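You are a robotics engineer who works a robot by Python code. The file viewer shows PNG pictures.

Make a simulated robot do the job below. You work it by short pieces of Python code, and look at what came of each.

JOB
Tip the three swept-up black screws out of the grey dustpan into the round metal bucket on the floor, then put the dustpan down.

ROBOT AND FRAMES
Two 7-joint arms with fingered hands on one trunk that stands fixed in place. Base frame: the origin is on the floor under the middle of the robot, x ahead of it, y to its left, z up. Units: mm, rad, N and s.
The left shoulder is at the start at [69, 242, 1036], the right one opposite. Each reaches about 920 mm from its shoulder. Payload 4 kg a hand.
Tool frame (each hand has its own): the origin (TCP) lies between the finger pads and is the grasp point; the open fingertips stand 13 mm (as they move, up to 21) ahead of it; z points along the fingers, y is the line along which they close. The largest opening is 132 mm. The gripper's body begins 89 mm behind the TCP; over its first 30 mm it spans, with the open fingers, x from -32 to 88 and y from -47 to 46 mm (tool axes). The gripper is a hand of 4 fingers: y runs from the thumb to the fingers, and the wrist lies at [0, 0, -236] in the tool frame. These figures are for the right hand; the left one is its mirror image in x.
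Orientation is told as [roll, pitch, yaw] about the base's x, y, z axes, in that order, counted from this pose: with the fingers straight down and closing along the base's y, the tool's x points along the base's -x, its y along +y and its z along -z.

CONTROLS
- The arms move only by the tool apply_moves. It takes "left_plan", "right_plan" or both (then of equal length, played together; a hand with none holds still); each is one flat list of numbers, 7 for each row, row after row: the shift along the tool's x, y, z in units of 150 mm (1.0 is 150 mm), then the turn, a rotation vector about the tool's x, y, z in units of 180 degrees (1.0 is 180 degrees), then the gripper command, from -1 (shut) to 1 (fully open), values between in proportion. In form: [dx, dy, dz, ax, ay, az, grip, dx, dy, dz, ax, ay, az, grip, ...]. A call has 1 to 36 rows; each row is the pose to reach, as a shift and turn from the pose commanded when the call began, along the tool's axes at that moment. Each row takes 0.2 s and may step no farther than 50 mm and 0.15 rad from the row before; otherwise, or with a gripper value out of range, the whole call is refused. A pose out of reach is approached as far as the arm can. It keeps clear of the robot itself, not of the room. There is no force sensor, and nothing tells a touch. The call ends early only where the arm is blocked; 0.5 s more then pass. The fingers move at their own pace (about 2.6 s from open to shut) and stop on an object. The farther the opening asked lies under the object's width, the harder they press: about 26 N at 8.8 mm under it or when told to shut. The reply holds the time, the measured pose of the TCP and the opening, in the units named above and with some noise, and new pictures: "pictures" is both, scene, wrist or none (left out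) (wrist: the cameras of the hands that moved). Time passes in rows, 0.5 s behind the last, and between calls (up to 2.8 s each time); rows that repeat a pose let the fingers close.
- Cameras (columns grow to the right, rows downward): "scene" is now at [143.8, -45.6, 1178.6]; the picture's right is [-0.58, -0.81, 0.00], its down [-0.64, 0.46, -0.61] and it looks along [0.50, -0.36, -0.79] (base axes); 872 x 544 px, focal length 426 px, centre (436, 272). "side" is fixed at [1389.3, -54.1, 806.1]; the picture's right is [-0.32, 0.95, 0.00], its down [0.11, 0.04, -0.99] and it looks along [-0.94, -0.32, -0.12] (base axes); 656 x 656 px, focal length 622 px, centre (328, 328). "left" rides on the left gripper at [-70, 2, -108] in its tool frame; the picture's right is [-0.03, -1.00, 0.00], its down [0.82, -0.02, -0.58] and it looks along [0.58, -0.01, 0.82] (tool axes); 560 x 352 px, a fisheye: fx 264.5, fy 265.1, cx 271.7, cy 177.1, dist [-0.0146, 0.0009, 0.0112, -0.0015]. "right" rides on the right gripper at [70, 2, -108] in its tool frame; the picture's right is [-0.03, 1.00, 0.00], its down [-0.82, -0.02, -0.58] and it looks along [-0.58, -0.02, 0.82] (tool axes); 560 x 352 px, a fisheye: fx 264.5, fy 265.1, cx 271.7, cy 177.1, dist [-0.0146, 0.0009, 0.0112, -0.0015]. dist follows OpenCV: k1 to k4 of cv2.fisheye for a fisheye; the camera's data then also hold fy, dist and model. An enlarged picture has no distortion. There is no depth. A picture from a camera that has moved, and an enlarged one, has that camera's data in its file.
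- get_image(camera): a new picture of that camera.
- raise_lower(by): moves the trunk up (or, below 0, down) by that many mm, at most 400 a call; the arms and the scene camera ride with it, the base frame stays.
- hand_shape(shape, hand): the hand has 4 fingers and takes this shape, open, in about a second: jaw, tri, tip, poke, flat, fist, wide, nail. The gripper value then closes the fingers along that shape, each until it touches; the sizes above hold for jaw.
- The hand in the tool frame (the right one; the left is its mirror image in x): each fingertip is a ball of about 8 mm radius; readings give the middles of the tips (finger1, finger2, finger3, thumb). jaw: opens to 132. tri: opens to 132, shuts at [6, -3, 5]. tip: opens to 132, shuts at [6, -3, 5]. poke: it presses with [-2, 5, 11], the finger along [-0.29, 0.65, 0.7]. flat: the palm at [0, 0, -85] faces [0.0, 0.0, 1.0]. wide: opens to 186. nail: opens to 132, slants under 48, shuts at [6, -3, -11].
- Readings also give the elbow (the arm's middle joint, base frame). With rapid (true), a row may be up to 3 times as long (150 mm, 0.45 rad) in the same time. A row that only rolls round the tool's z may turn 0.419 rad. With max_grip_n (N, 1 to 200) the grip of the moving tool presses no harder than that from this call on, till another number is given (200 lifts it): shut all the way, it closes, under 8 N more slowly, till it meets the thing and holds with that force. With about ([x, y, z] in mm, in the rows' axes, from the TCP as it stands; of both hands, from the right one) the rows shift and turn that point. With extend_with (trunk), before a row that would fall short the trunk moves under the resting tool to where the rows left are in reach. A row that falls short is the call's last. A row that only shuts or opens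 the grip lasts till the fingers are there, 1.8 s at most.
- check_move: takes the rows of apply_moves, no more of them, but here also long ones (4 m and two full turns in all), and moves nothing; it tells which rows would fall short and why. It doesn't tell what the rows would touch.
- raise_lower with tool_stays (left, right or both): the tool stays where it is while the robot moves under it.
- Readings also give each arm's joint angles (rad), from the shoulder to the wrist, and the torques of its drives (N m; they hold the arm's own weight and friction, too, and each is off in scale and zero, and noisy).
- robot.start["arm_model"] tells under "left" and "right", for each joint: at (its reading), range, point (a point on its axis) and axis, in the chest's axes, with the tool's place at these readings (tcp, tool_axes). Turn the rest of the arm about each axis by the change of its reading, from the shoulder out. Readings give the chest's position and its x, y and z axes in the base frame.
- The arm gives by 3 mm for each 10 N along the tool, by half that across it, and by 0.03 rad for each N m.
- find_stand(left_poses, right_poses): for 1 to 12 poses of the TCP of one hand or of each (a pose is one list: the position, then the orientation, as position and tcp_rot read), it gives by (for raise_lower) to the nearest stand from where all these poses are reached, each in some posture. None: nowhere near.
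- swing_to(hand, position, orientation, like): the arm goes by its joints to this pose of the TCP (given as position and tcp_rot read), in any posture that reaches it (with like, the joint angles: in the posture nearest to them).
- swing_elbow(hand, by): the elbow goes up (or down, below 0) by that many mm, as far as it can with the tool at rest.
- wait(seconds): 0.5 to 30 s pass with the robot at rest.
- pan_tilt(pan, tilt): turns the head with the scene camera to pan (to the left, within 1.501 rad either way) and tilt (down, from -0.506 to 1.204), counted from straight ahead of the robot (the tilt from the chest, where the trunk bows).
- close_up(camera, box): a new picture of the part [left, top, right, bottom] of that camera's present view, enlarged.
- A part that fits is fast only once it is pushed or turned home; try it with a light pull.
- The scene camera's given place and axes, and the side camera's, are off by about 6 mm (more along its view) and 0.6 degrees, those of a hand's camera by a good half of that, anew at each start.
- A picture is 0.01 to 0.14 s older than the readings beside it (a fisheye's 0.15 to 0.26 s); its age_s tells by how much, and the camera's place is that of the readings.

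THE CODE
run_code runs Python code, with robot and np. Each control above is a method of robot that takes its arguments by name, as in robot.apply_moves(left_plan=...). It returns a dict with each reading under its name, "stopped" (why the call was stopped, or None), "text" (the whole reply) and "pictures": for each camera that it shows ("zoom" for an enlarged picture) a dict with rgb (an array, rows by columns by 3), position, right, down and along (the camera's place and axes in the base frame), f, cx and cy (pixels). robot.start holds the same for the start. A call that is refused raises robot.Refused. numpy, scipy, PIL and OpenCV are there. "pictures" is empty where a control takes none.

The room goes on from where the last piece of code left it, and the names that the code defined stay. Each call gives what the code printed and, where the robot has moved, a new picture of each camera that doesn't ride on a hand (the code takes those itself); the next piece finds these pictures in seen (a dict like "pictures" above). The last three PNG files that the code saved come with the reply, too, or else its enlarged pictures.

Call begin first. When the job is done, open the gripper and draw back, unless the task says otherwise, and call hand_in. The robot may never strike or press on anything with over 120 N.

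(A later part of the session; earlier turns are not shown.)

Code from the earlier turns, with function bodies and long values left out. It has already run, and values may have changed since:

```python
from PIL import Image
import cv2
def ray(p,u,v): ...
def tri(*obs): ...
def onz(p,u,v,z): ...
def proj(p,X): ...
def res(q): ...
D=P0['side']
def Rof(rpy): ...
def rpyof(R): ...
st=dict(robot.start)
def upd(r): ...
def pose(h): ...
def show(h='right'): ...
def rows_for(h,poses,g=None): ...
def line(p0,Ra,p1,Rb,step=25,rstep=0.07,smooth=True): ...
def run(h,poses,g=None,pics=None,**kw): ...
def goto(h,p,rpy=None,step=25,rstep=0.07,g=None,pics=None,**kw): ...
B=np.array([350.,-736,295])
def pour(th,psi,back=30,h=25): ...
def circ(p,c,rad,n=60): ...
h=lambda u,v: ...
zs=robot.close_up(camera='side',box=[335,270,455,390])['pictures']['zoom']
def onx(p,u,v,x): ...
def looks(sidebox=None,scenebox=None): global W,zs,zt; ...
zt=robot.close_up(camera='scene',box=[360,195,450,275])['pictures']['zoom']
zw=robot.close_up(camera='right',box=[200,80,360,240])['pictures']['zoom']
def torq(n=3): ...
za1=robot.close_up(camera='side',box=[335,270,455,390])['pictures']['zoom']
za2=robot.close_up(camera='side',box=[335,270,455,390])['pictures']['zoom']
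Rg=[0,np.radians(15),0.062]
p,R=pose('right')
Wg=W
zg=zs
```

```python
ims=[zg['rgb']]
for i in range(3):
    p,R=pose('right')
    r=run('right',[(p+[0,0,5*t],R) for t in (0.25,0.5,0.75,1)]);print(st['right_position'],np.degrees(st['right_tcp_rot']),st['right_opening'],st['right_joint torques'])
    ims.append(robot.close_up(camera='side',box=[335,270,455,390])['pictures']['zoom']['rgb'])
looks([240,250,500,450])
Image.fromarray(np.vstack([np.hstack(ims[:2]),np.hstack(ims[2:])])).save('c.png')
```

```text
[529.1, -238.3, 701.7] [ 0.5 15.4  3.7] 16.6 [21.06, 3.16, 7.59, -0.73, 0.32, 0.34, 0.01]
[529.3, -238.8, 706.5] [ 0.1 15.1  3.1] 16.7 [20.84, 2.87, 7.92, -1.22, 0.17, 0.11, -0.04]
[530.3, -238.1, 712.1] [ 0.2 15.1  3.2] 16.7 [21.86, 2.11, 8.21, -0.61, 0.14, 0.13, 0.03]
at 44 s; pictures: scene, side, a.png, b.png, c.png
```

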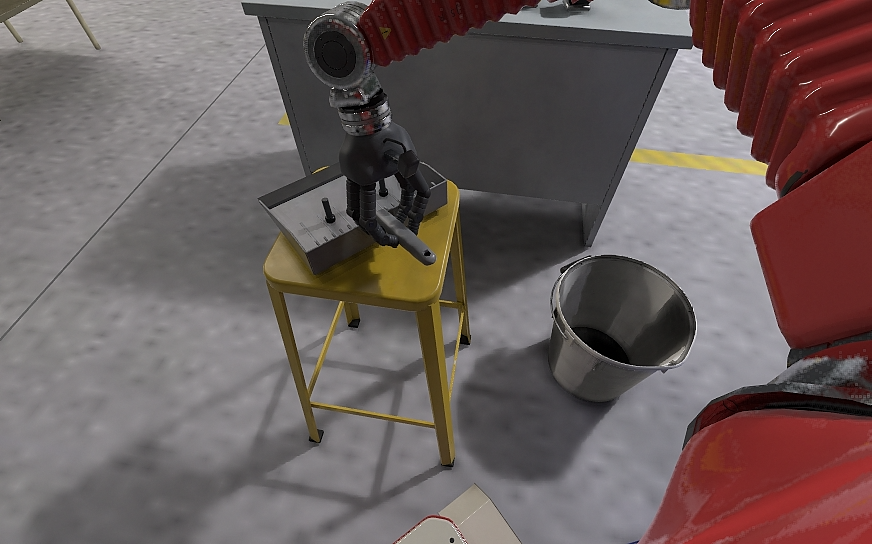

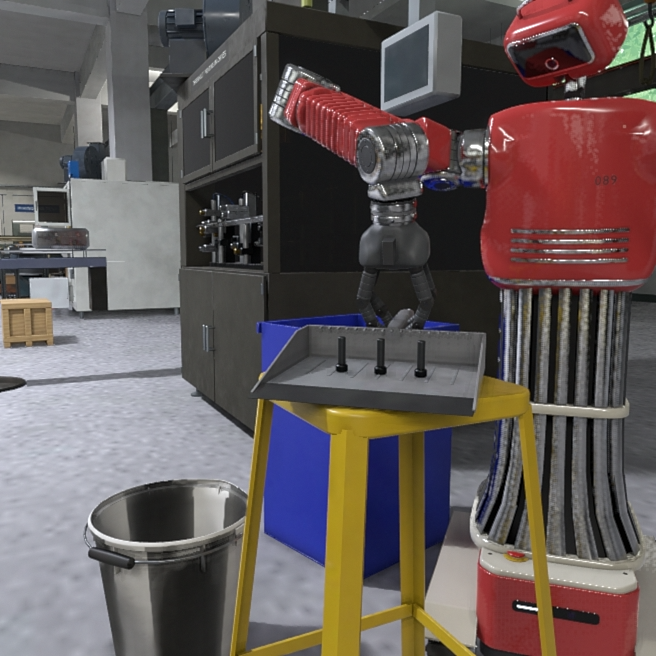

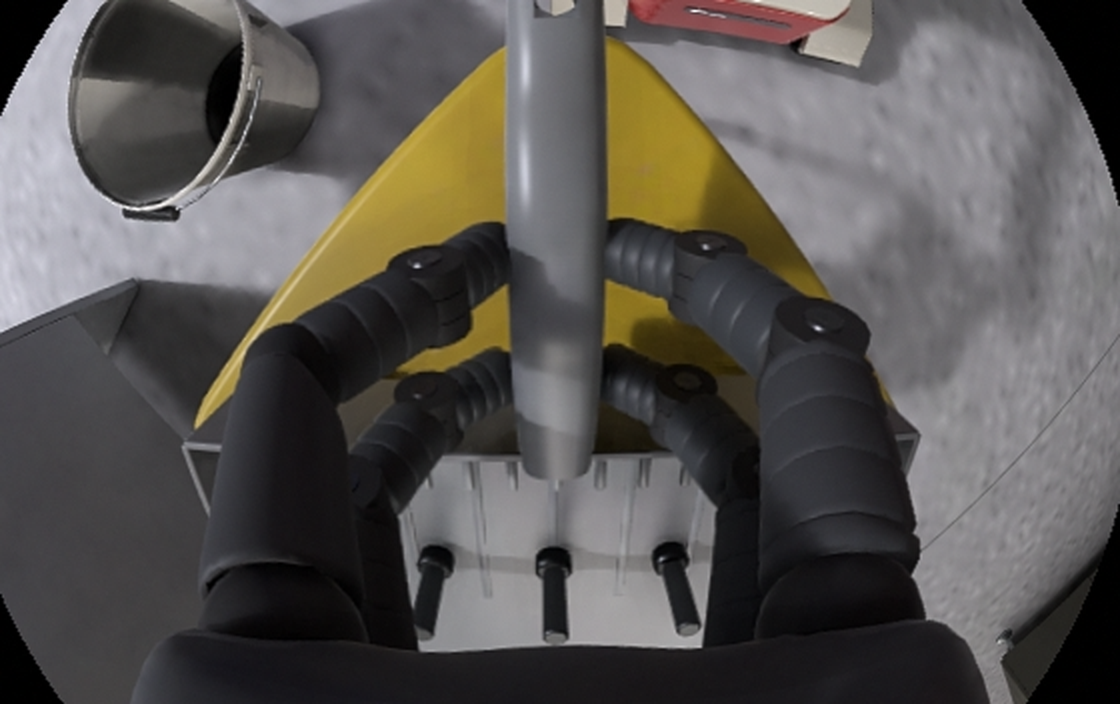

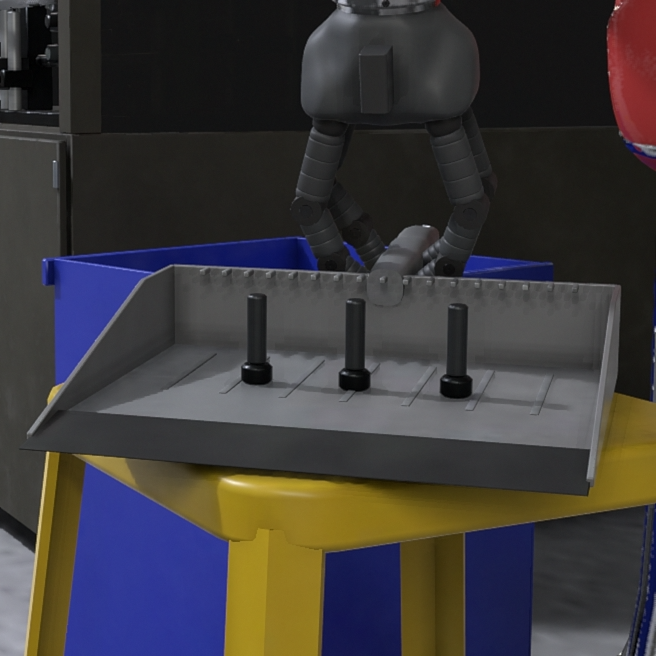

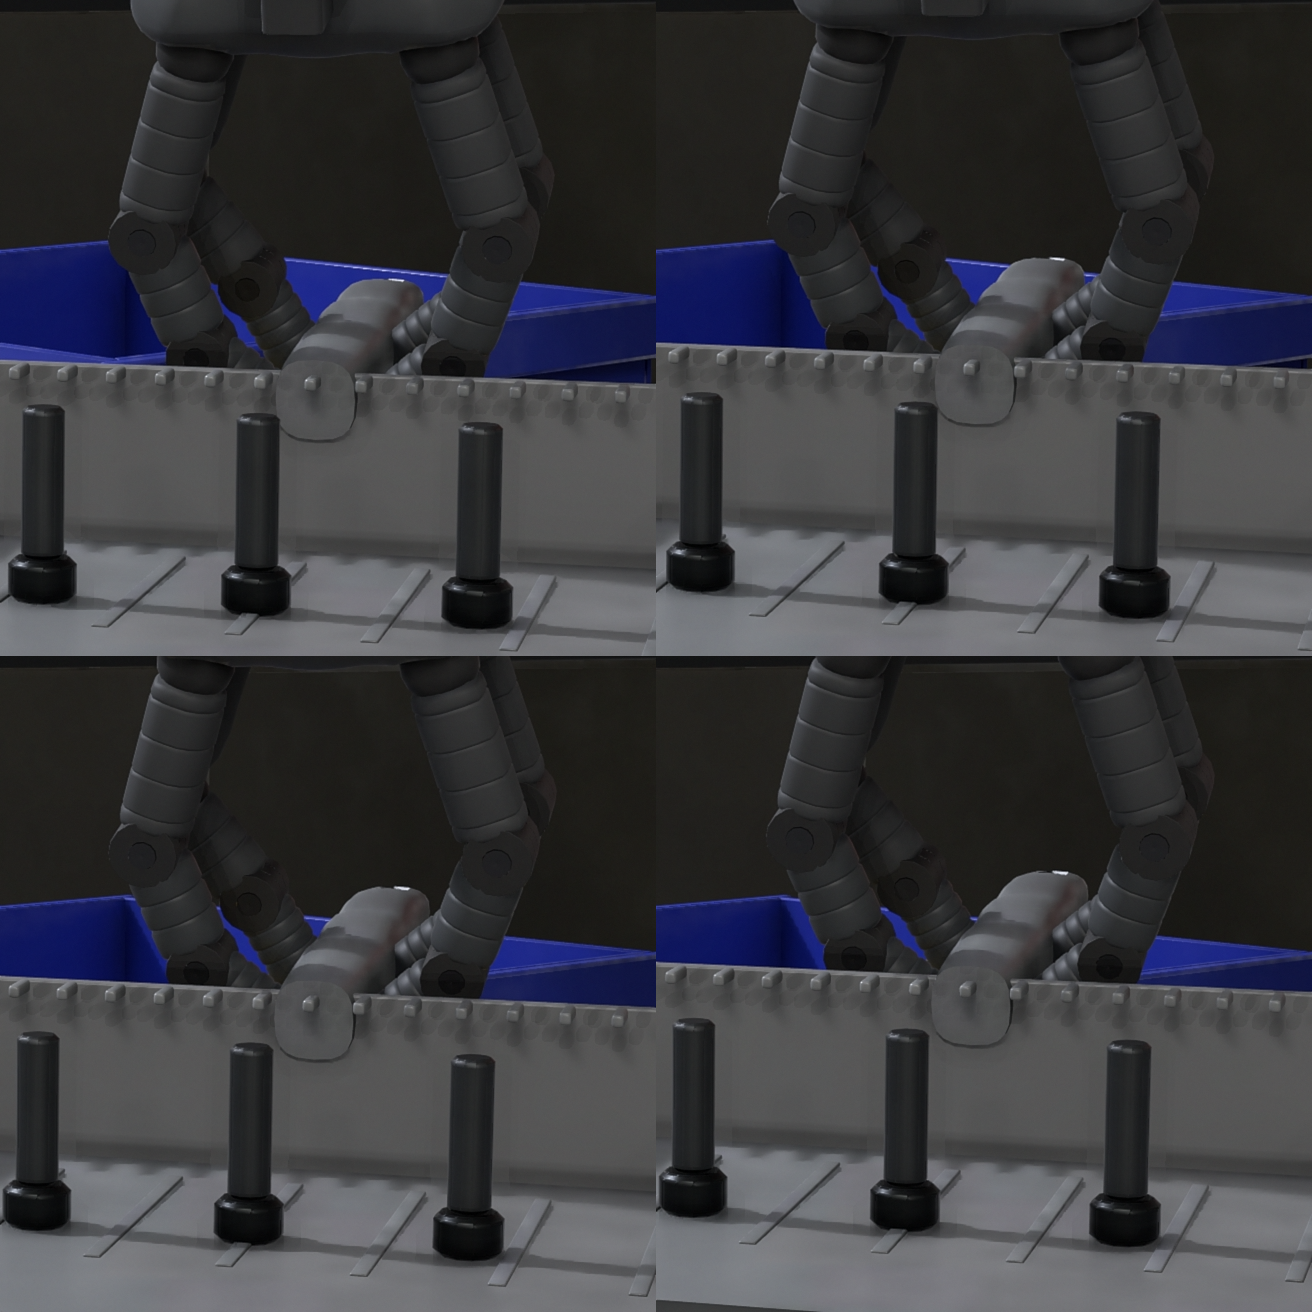

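```python
Wh=W
def slip(Wa,Wb):
    out=[]
    a=cv2.cvtColor(Wa['rgb'],cv2.COLOR_RGB2GRAY);b=cv2.cvtColor(Wb['rgb'],cv2.COLOR_RGB2GRAY)
    for (x0,y0,x1,y1) in [(245,220,315,250),(262,268,292,322),(84,214,108,240),(446,208,464,232)]:
        t=a[y0:y1,x0:x1];m=12;s=b[y0-m:y1+m,x0-m:x1+m]
        t=cv2.resize(t,None,fx=4,fy=4,interpolation=cv2.INTER_CUBIC);s=cv2.resize(s,None,fx=4,fy=4,interpolation=cv2.INTER_CUBIC)
        c=cv2.matchTemplate(s,t,cv2.TM_CCOEFF_NORMED);_,v,_,l=cv2.minMaxLoc(c);out.append((l[0]/4-m,l[1]/4-m,round(v,2)))
    return out
print('since grip',slip(Wg,Wh))
p,R=pose('right')
r=goto('right',p+[0,0,12],[0,np.radians(10),0.06],step=3,rstep=0.02);show()
looks();print(slip(Wh,W),torq(3))
looks([240,250,500,450]);print(slip(Wh,W))
```

```text
since grip [(-0.25, -1.5, 0.99), (-1.25, -5.75, 0.99), (2.25, -1.75, 0.75), (-2.75, -0.75, 0.97)]
right [529.5, -239.5, 724.2] [ 0.1 10.1  3.5] open 16.7 q [-1.035, 2.435, 0.988, 1.702, -1.236, 1.299, 2.351] elbow [355.3, -448.6, 1077.8] chest [59.6, 0.9, 1008.0] [-235.0, 521.0]
[(0.0, 0.0, 0.99), (0.0, -0.5, 0.99), (0.0, -0.25, 0.97), (0.0, 0.0, 1.0)] [20.68, 3.16, 8.52, -0.81, -0.05, -0.1, 0.01]
[(0.0, 0.0, 0.98), (-0.25, -0.75, 0.99), (0.0, -0.25, 0.97), (-0.25, 0.0, 1.0)]
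at 47 s; pictures: scene, side, a.png, b.png
```

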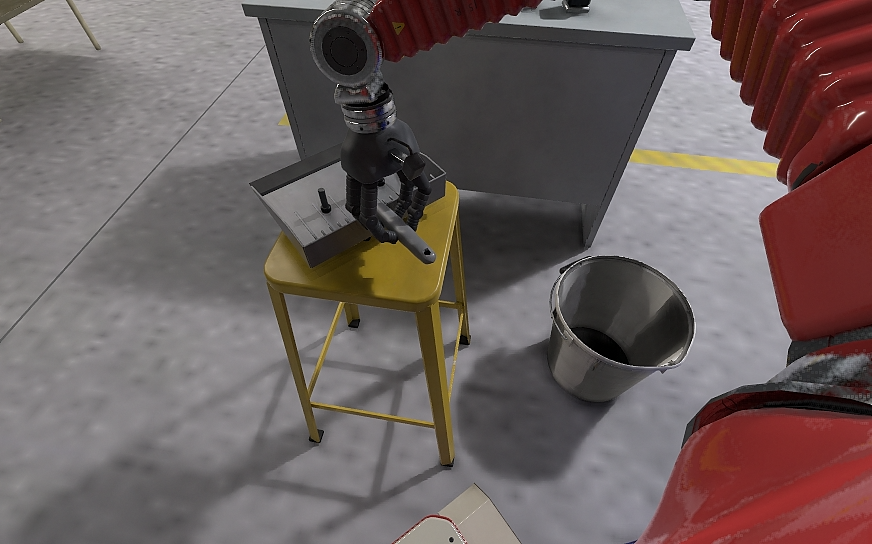

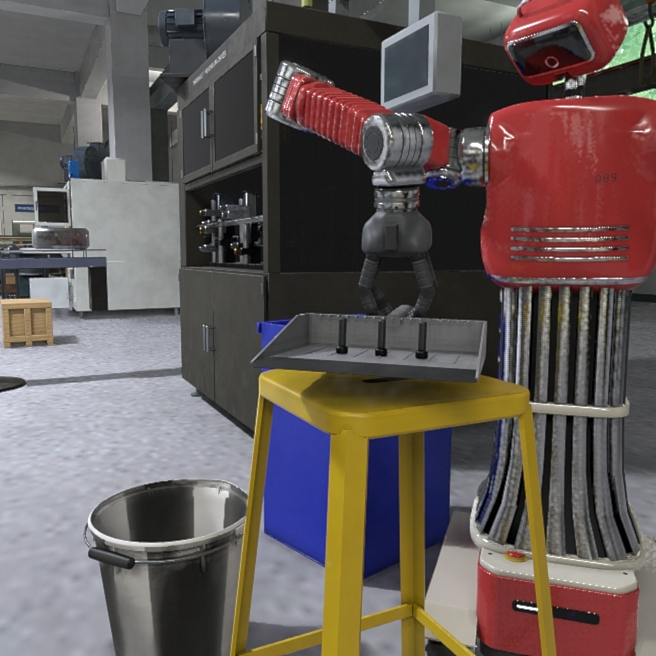

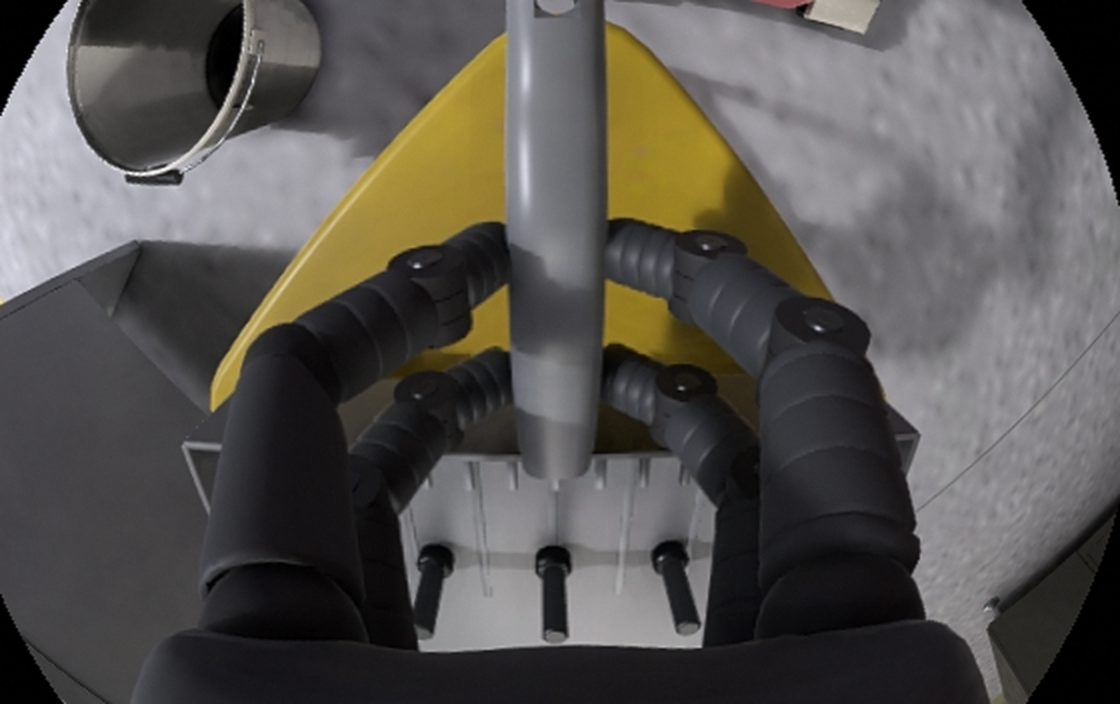

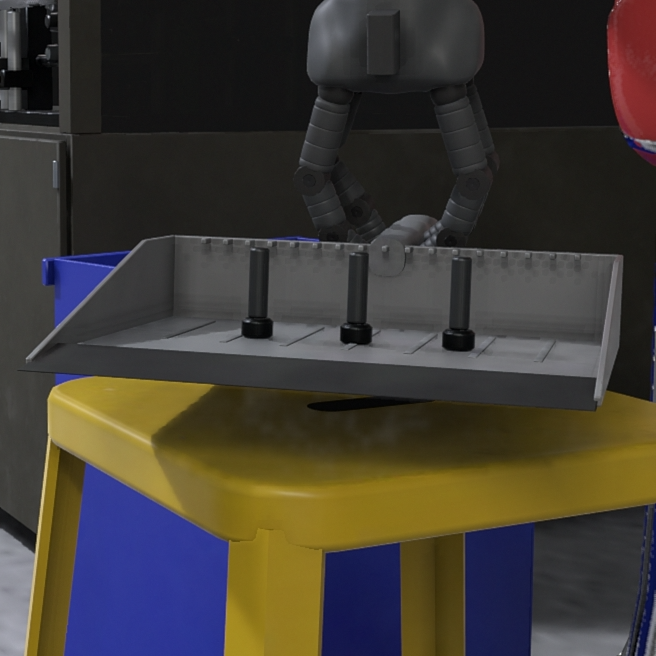

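```python
p,R=pose('right')
r=goto('right',[525,-245,755],[0,np.radians(9),0.06],step=8,rstep=0.02);show()
looks();print(slip(Wh,W))
REL=12.6
LIP=Rof([0,np.radians(REL),0]).T@np.array([248.,0,-47]);print(LIP)
def pour(th,psi=20,back=30,h=25):
    R=Rof([0,np.radians(th+REL),np.radians(psi)]);d=np.array([np.cos(np.radians(psi)),np.sin(np.radians(psi)),0])
    return B+[0,0,h]-back*d-R@LIP,R
p,R=pose('right')
ps=line(p,R,[200,-760,750],Rof([0,np.radians(9),np.radians(20)]),step=28);print(len(ps))
print(robot.check_move(right_plan=rows_for('right',ps))['text'])
print(robot.find_stand(right_poses=[list(map(float,list(p)+list(rpyof(R)))) for p,R in [pour(t) for t in (0,20,40,60,70)]])['text'])
```

```text
right [524.7, -245.0, 754.2] [0.1 9.2 3.7] open 16.7 q [-0.963, 2.402, 0.986, 1.744, -1.215, 1.332, 2.353] elbow [344.6, -460.9, 1094.9] chest [59.8, 0.9, 1008.0] [-235.0, 521.0]
[(0.0, -0.25, 0.98), (-0.25, -0.75, 0.99), (0.0, -0.25, 0.97), (-0.25, 0.25, 1.0)]
[-252.3    0.    -8.2]
35
every row is in reach
right fingertips at the last pose, as now bent (base frame): [[178.0, -750.0, 746.0], [212.0, -739.0, 741.0], [222.0, -768.0, 741.0], [188.0, -780.0, 748.0]]
by: -200.0
at 49 s; pictures: scene, side, a.png
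```

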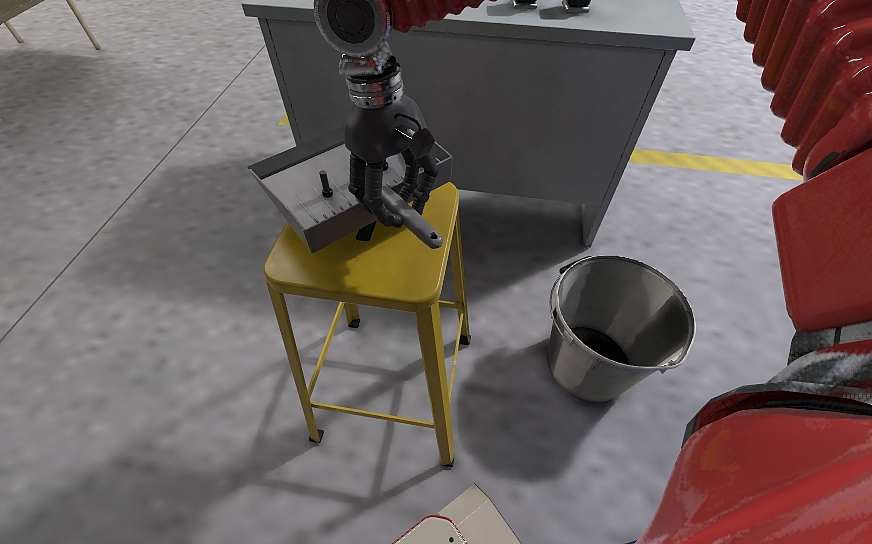

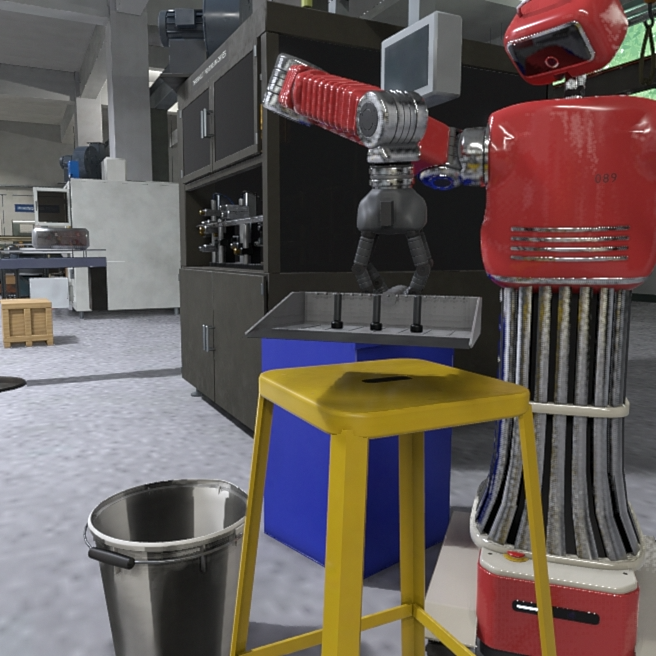

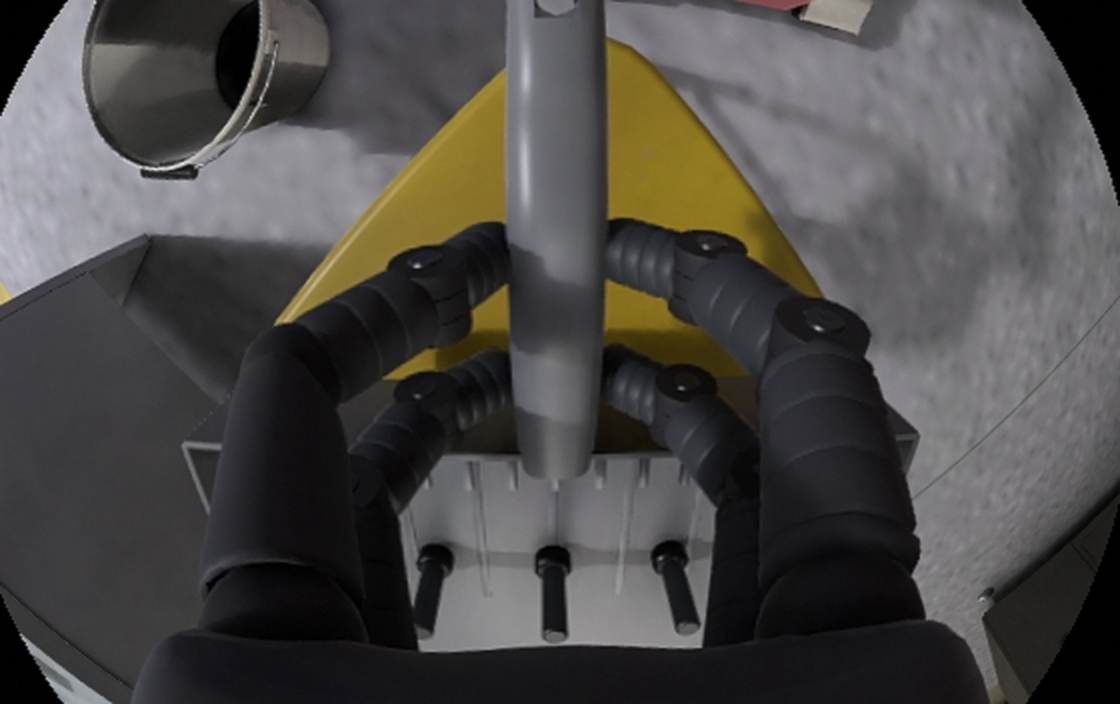

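```python
r=run('right',ps);show()
looks();print(slip(Wh,W))
```

```text
right [200.7, -760.7, 748.8] [ 0.1  9.1 19.9] open 17.7 q [-0.831, 1.094, 1.307, 1.55, -1.925, 1.864, 0.707] elbow [-36.7, -567.8, 931.7] chest [60.2, -0.4, 1006.0] [-235.0, 521.0]
[(-0.5, -0.75, 0.93), (0.25, -5.0, 0.98), (-0.5, -1.0, 0.41), (-1.0, -1.25, 0.98)]
at 56 s; pictures: scene, side, a.png
```

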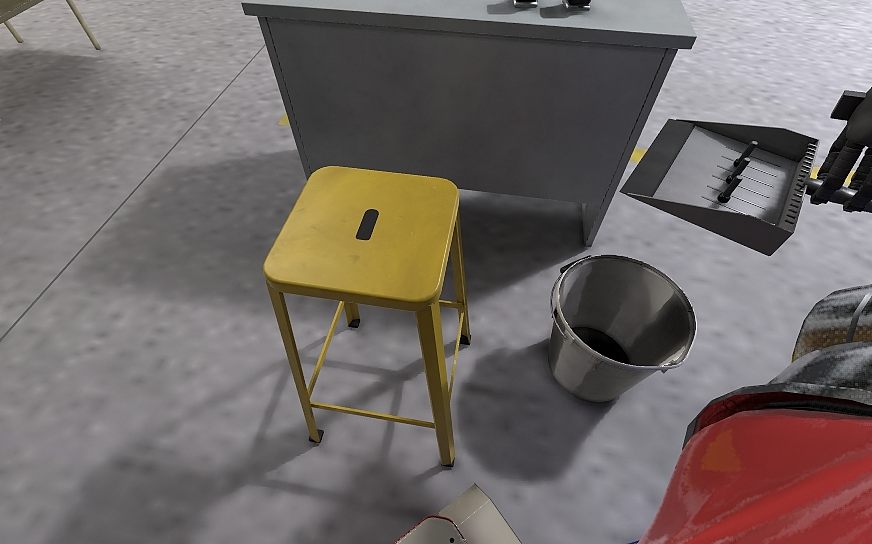

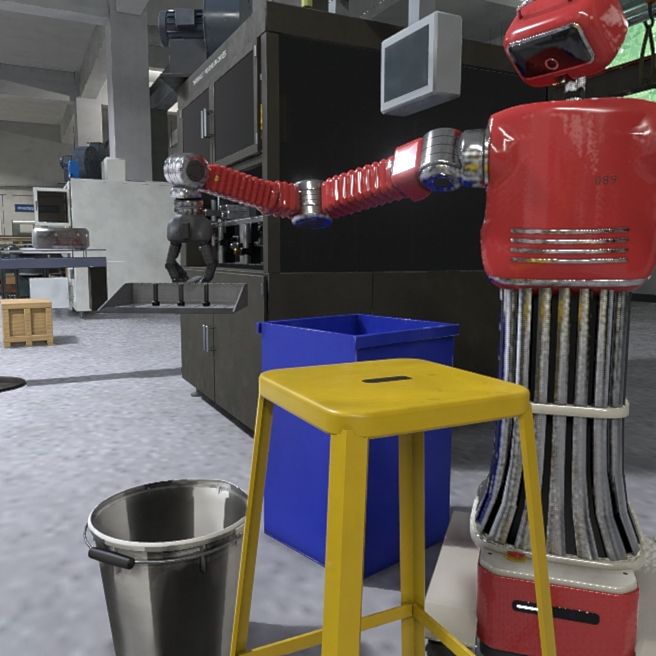

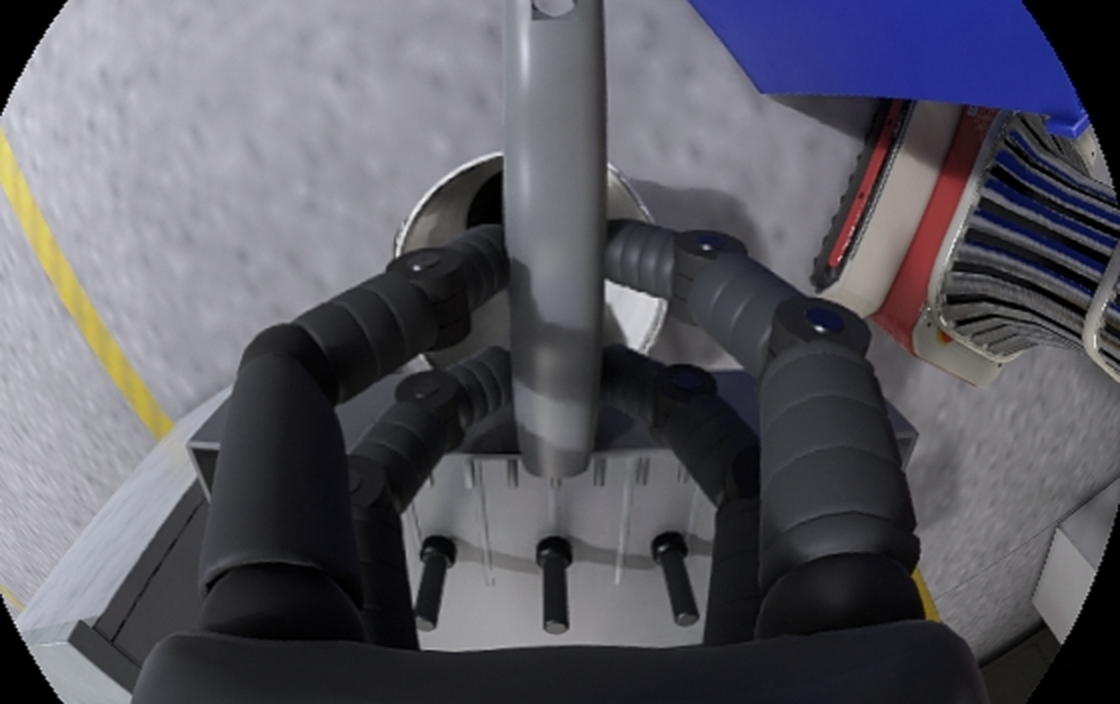

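```python
W3=W
print('bin floor corner',tri((W3,*h(762,93)),(D,368,577)),'top',tri((W3,*h(1080,128)),(D,459,325)))
p,R=pose('right')
r=goto('right',p+[0,0,-40],[0,np.radians(7),np.radians(20)],step=15,rstep=0.02);show()
r=upd(robot.raise_lower(by=-200));show()
looks();print(slip(W3,W))
```

```text
bin floor corner (array([ -20.6, -442.2,    3.3]), array([12.8, 12.8])) top (array([ -84.7, -273.7,  577.1]), array([74.4, 74.4]))
right [202.0, -759.8, 708.0] [-0.2  6.7 19.8] open 17.7 q [-0.805, 1.058, 1.211, 1.541, -1.923, 1.751, 0.702] elbow [-46.1, -564.3, 917.5] chest [60.1, -0.3, 1006.0] [-235.0, 521.0]
right [200.7, -760.8, 510.3] [-0.1  6.8 19.8] open 17.7 q [-0.679, 0.923, 1.351, 1.607, -1.881, 1.719, 0.618] elbow [-25.4, -541.2, 725.4] chest [131.4, 0.0, 808.6] [-35.0, 721.0]
[(-0.5, -0.5, 0.98), (-1.0, -0.75, 1.0), (-0.75, -1.5, 0.96), (-0.5, 0.25, 0.95)]
at 61 s; pictures: scene, side, a.png
```

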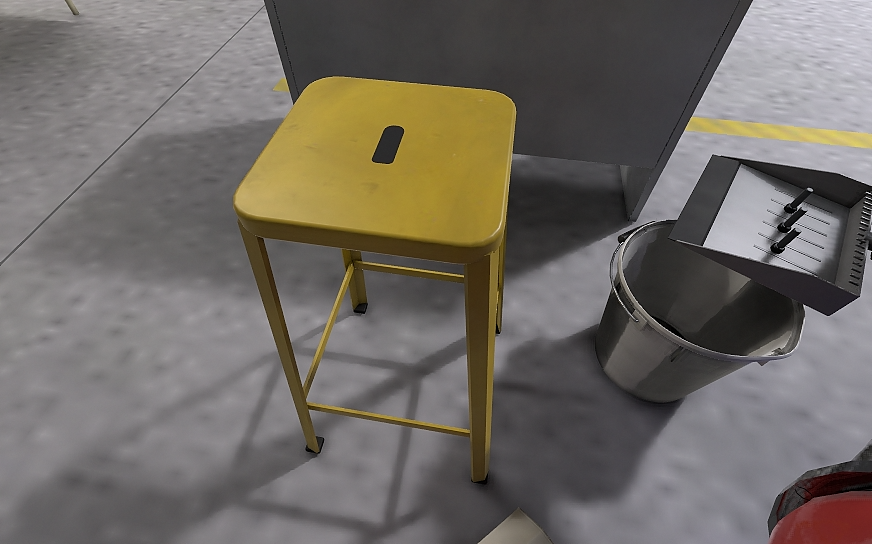

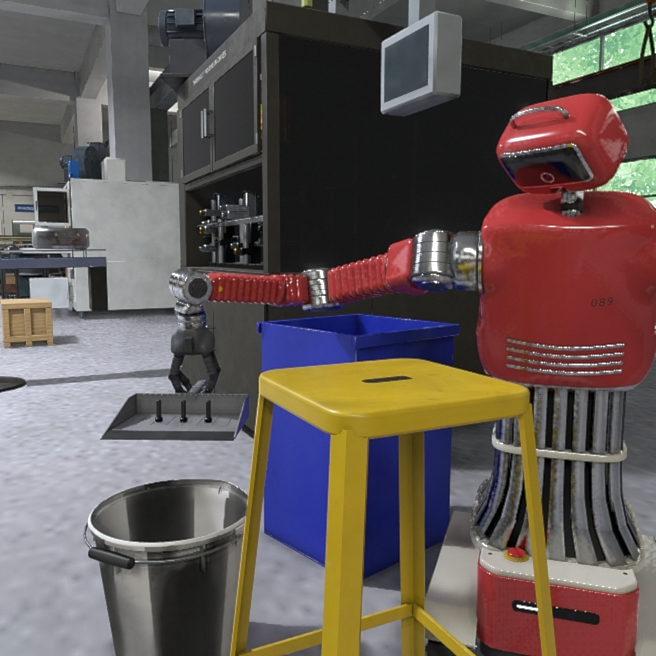

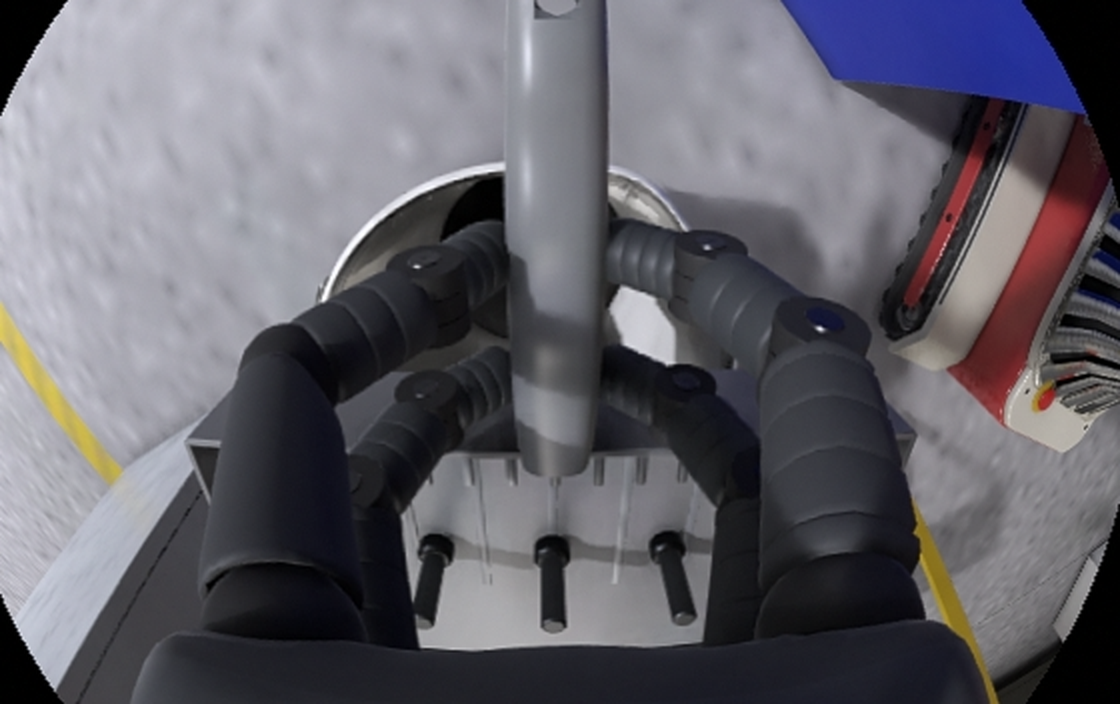

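```python
r=upd(robot.swing_elbow(hand='right',by=80));show()
r=upd(robot.pan_tilt(pan=-0.95,tilt=0.85));Sx=r['pictures']['scene']
looks([80,360,280,520],[380,100,800,400]);print(slip(W3,W))
p,R=pose('right');print(p+R@LIP)
for s_ in (1,-1): print(proj(zs,p+R@(LIP+[0,s_*122,0])),proj(zt,p+R@(LIP+[0,s_*122,0])))
```

```text
right [200.9, -760.8, 510.2] [ 0.   6.8 19.8] open 17.1 q [-1.08, 0.967, 1.433, 1.607, -1.649, 1.471, 0.667] elbow [-26.6, -551.9, 801.7] chest [131.8, -0.0, 806.7] [-35.0, 721.0]
[(0.0, -0.5, 0.98), (0.0, -1.0, 1.0), (0.25, -0.5, 0.95), (0.0, -0.25, 0.96)]
[ 437.3 -675.8  488.1]
[527.1 293. ] [346.6 226.7]
[ 85.4 295. ] [373.7  75.9]
at 63 s; pictures: scene, side, a.png, b.png, c.png
```

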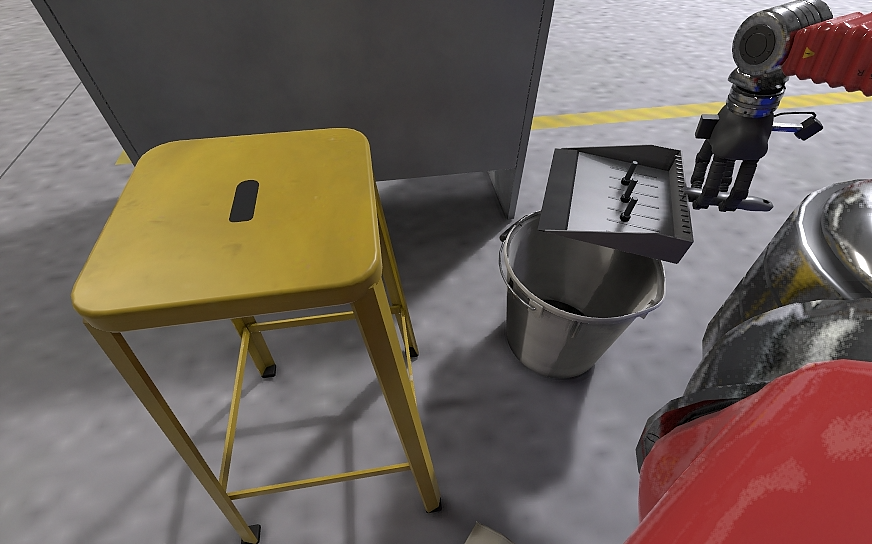

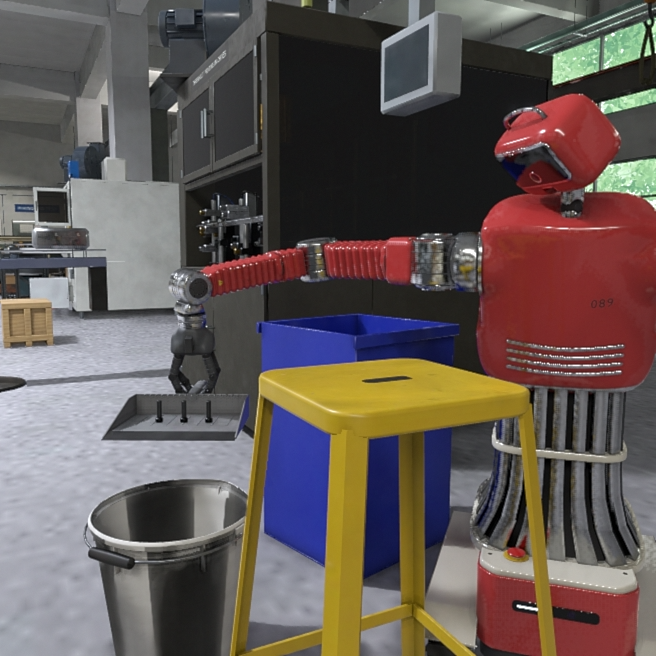

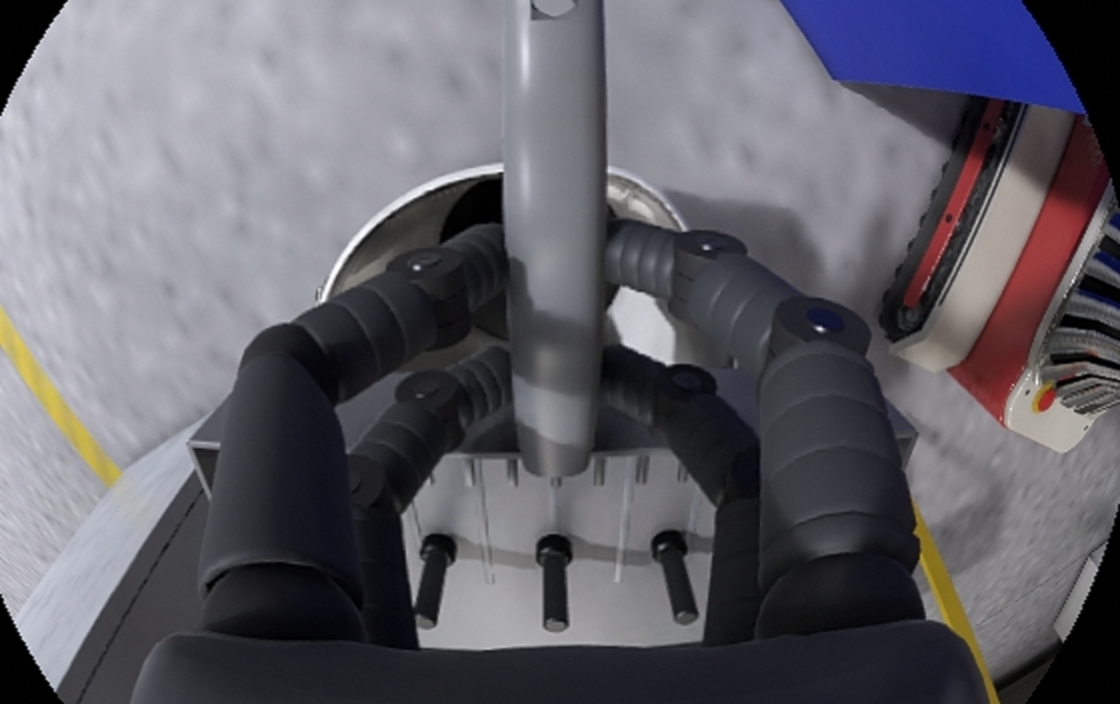

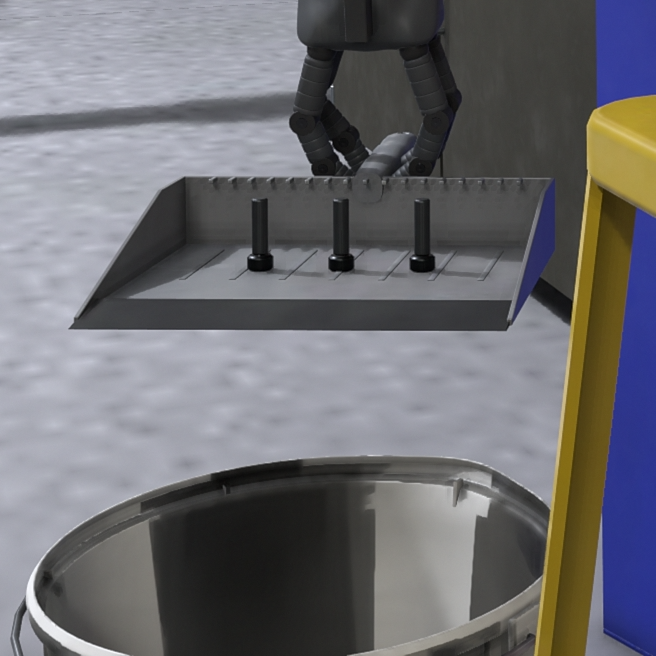

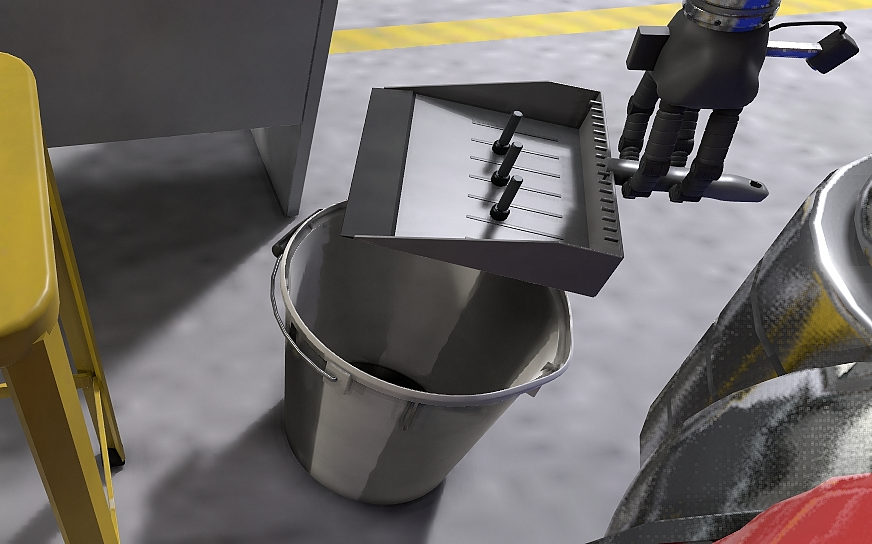

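```python
a,ea=tri((zs,507,330),(zt,341,236));b,eb=tri((zs,69,329),(zt,372,88));print(a,ea,b,eb)
p,R=pose('right');LIP=R.T@((a+b)/2-p);print('lip in tool',LIP)
REL=10.0
ps=[pour(t,h=hh) for t,hh in ((0,70),(5,40),(15,25),(30,20),(45,20),(55,20),(65,20),(72,20))]
print([q[0] for q in ps])
print(robot.check_move(right_plan=rows_for('right',ps))['text'])
p1,R1=pour(-1,h=80)
r=run('right',line(p,R,p1,R1,step=15));show()
looks([70,400,290,620],[420,130,820,400]);print(slip(W3,W))
```

```text
[ 401.8 -570.4  467.4] [0.4 0.4] [ 480.5 -800.7  468. ] [0.4 0.4]
lip in tool [-255.1  -10.6   12. ]
[array([  84.1, -821.5,  421.1]), array([  89.6, -819.5,  412.6]), array([ 105.7, -813.7,  438.6]), array([ 141.8, -800.5,  488.1]), array([ 189.9, -783. ,  530.8]), array([ 227.1, -769.5,  551.2]), array([ 267. , -755. ,  564.5]), array([ 296. , -744.4,  569.2])]
right hand would fall short: row 6, 7, 8 (row 6: joint 1, 6 at its end (1 is at the shoulder); short by 24.0 mm and 0.087 rad; another posture of the arm reaches the last pose; with extend_with the robot looks for a place from which the rows are in reach)
right fingertips at the last pose, as now bent (base frame): [[284.0, -730.0, 585.0], [289.0, -729.0, 549.0], [299.0, -758.0, 550.0], [295.0, -758.0, 585.0]]
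right [84.5, -821.4, 425.3] [ 0.   8.9 20.2] open 17.2 q [-0.799, 0.888, 1.178, 1.274, -1.812, 1.379, 0.312] elbow [-43.9, -533.0, 738.8] chest [131.7, 0.6, 808.1] [-35.0, 721.0]
[(-0.25, -1.0, 0.99), (-1.0, -1.75, 1.0), (-0.25, -1.25, 0.98), (-8.5, -7.75, 0.61)]
at 68 s; pictures: scene, side, a.png, b.png, c.png
```

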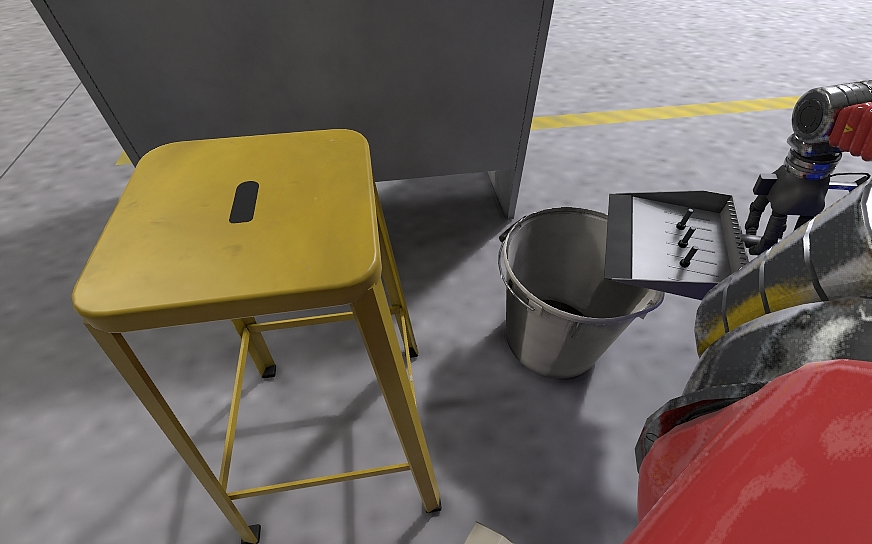

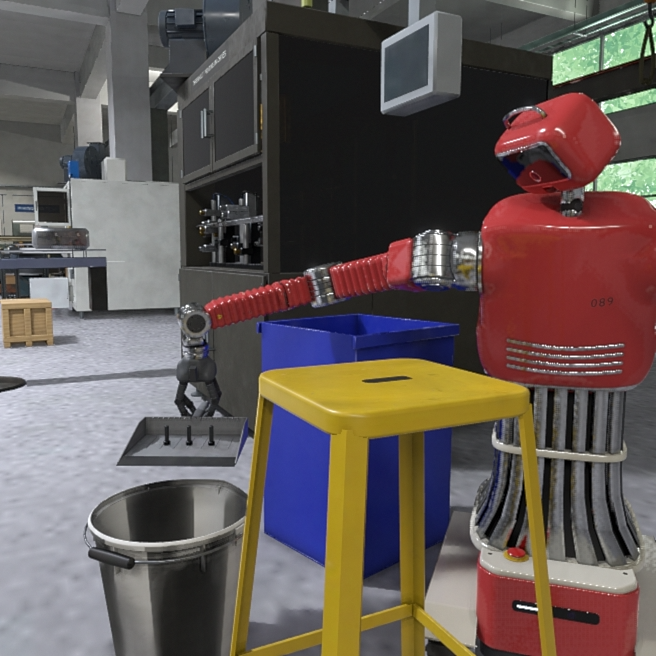

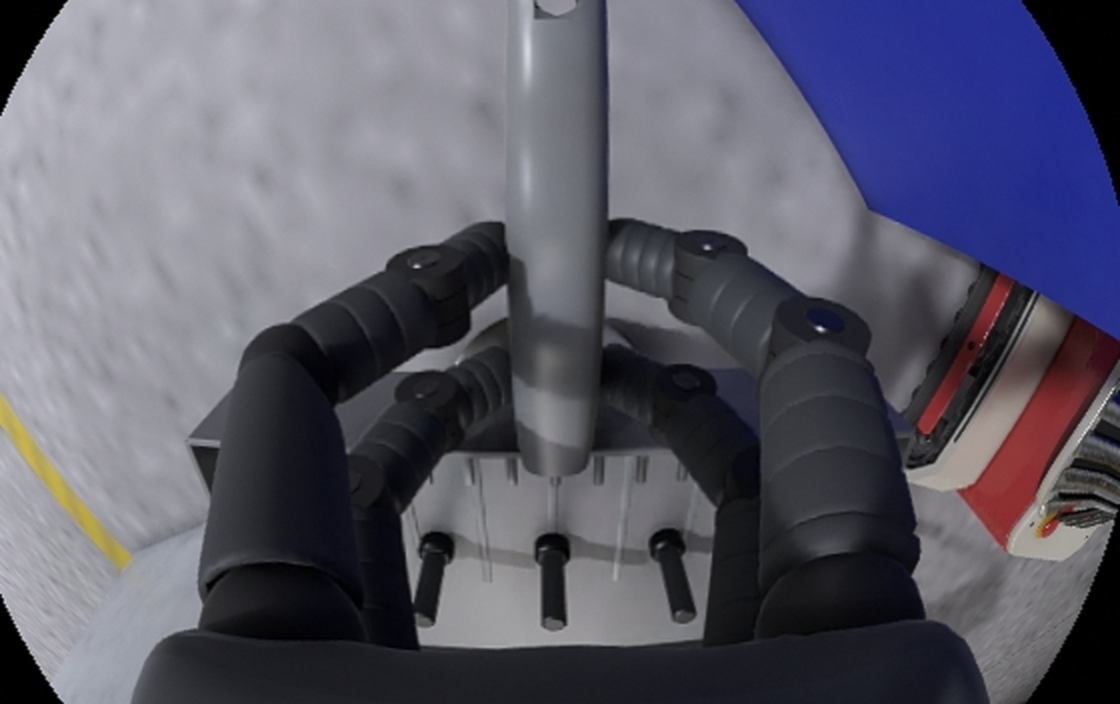

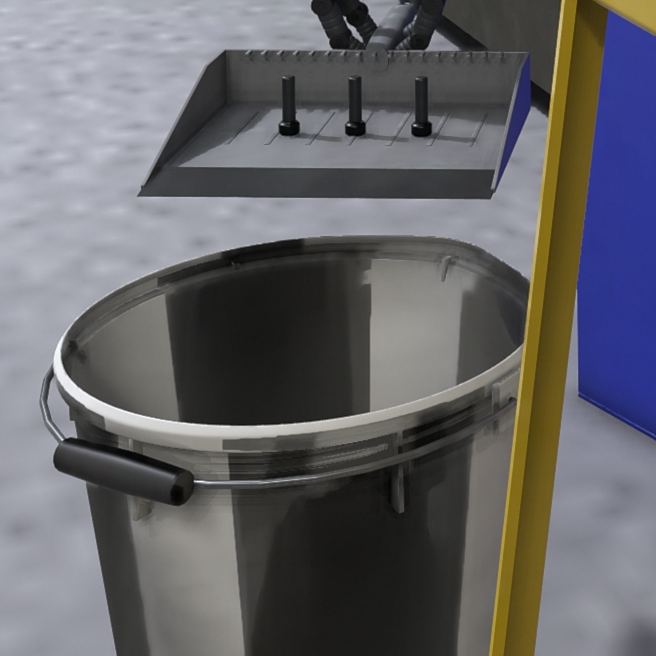

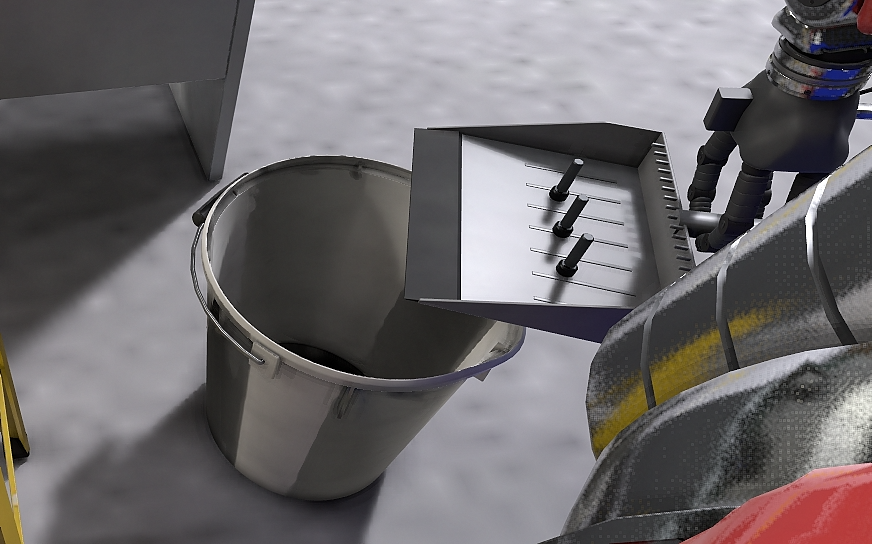

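```python
a,ea=tri((zs,490,198),(zt,404,299));b,eb=tri((zs,137,196),(zt,414,128));print(a,ea,b,eb,(a+b)/2)
for ye in (20,30,40,50):
    ths=np.arange(4,73,4)
    ps=[pour(t,psi=20+(ye-20)*min(1,t/60),h=np.interp(t,[0,15,30],[70,25,20])) for t in ths]
    print(ye,robot.check_move(right_plan=rows_for('right',ps))['text'].split('\n')[0])
print(ths)
```

```text
[ 283.9 -633.   371.7] [1.4 1.4] [ 362.3 -863.3  373.5] [0.9 0.9] [ 323.1 -748.2  372.6]
20 right hand would fall short: row 13, 14, 15, 16, 17, 18 (row 13: joint 1, 6 at its end (1 is at the shoulder); short by 13.0 mm and 0.052 rad; another posture of the arm reaches the last pose; with extend_with the robot looks for a place from which the rows are in reach)
30 right hand would fall short: row 14, 15, 16, 17, 18 (row 14: joint 1, 6 at its end (1 is at the shoulder); short by 11.0 mm and 0.035 rad; another posture of the arm reaches the last pose; with extend_with the robot looks for a place from which the rows are in reach)
40 right hand would fall short: row 15, 16, 17, 18 (row 15: joint 1, 6 at its end (1 is at the shoulder); short by 4.0 mm and 0.017 rad; another posture of the arm reaches the last pose; with extend_with the robot looks for a place from which the rows are in reach)
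50 right hand would fall short: row 17, 18 (row 17: joint 1, 6 at its end (1 is at the shoulder); short by 18.0 mm and 0.07 rad; another posture of the arm reaches the last pose; with extend_with the robot looks for a place from which the rows are in reach)
[ 4  8 12 16 20 24 28 32 36 40 44 48 52 56 60 64 68 72]
at 68 s; pictures: scene, side
```

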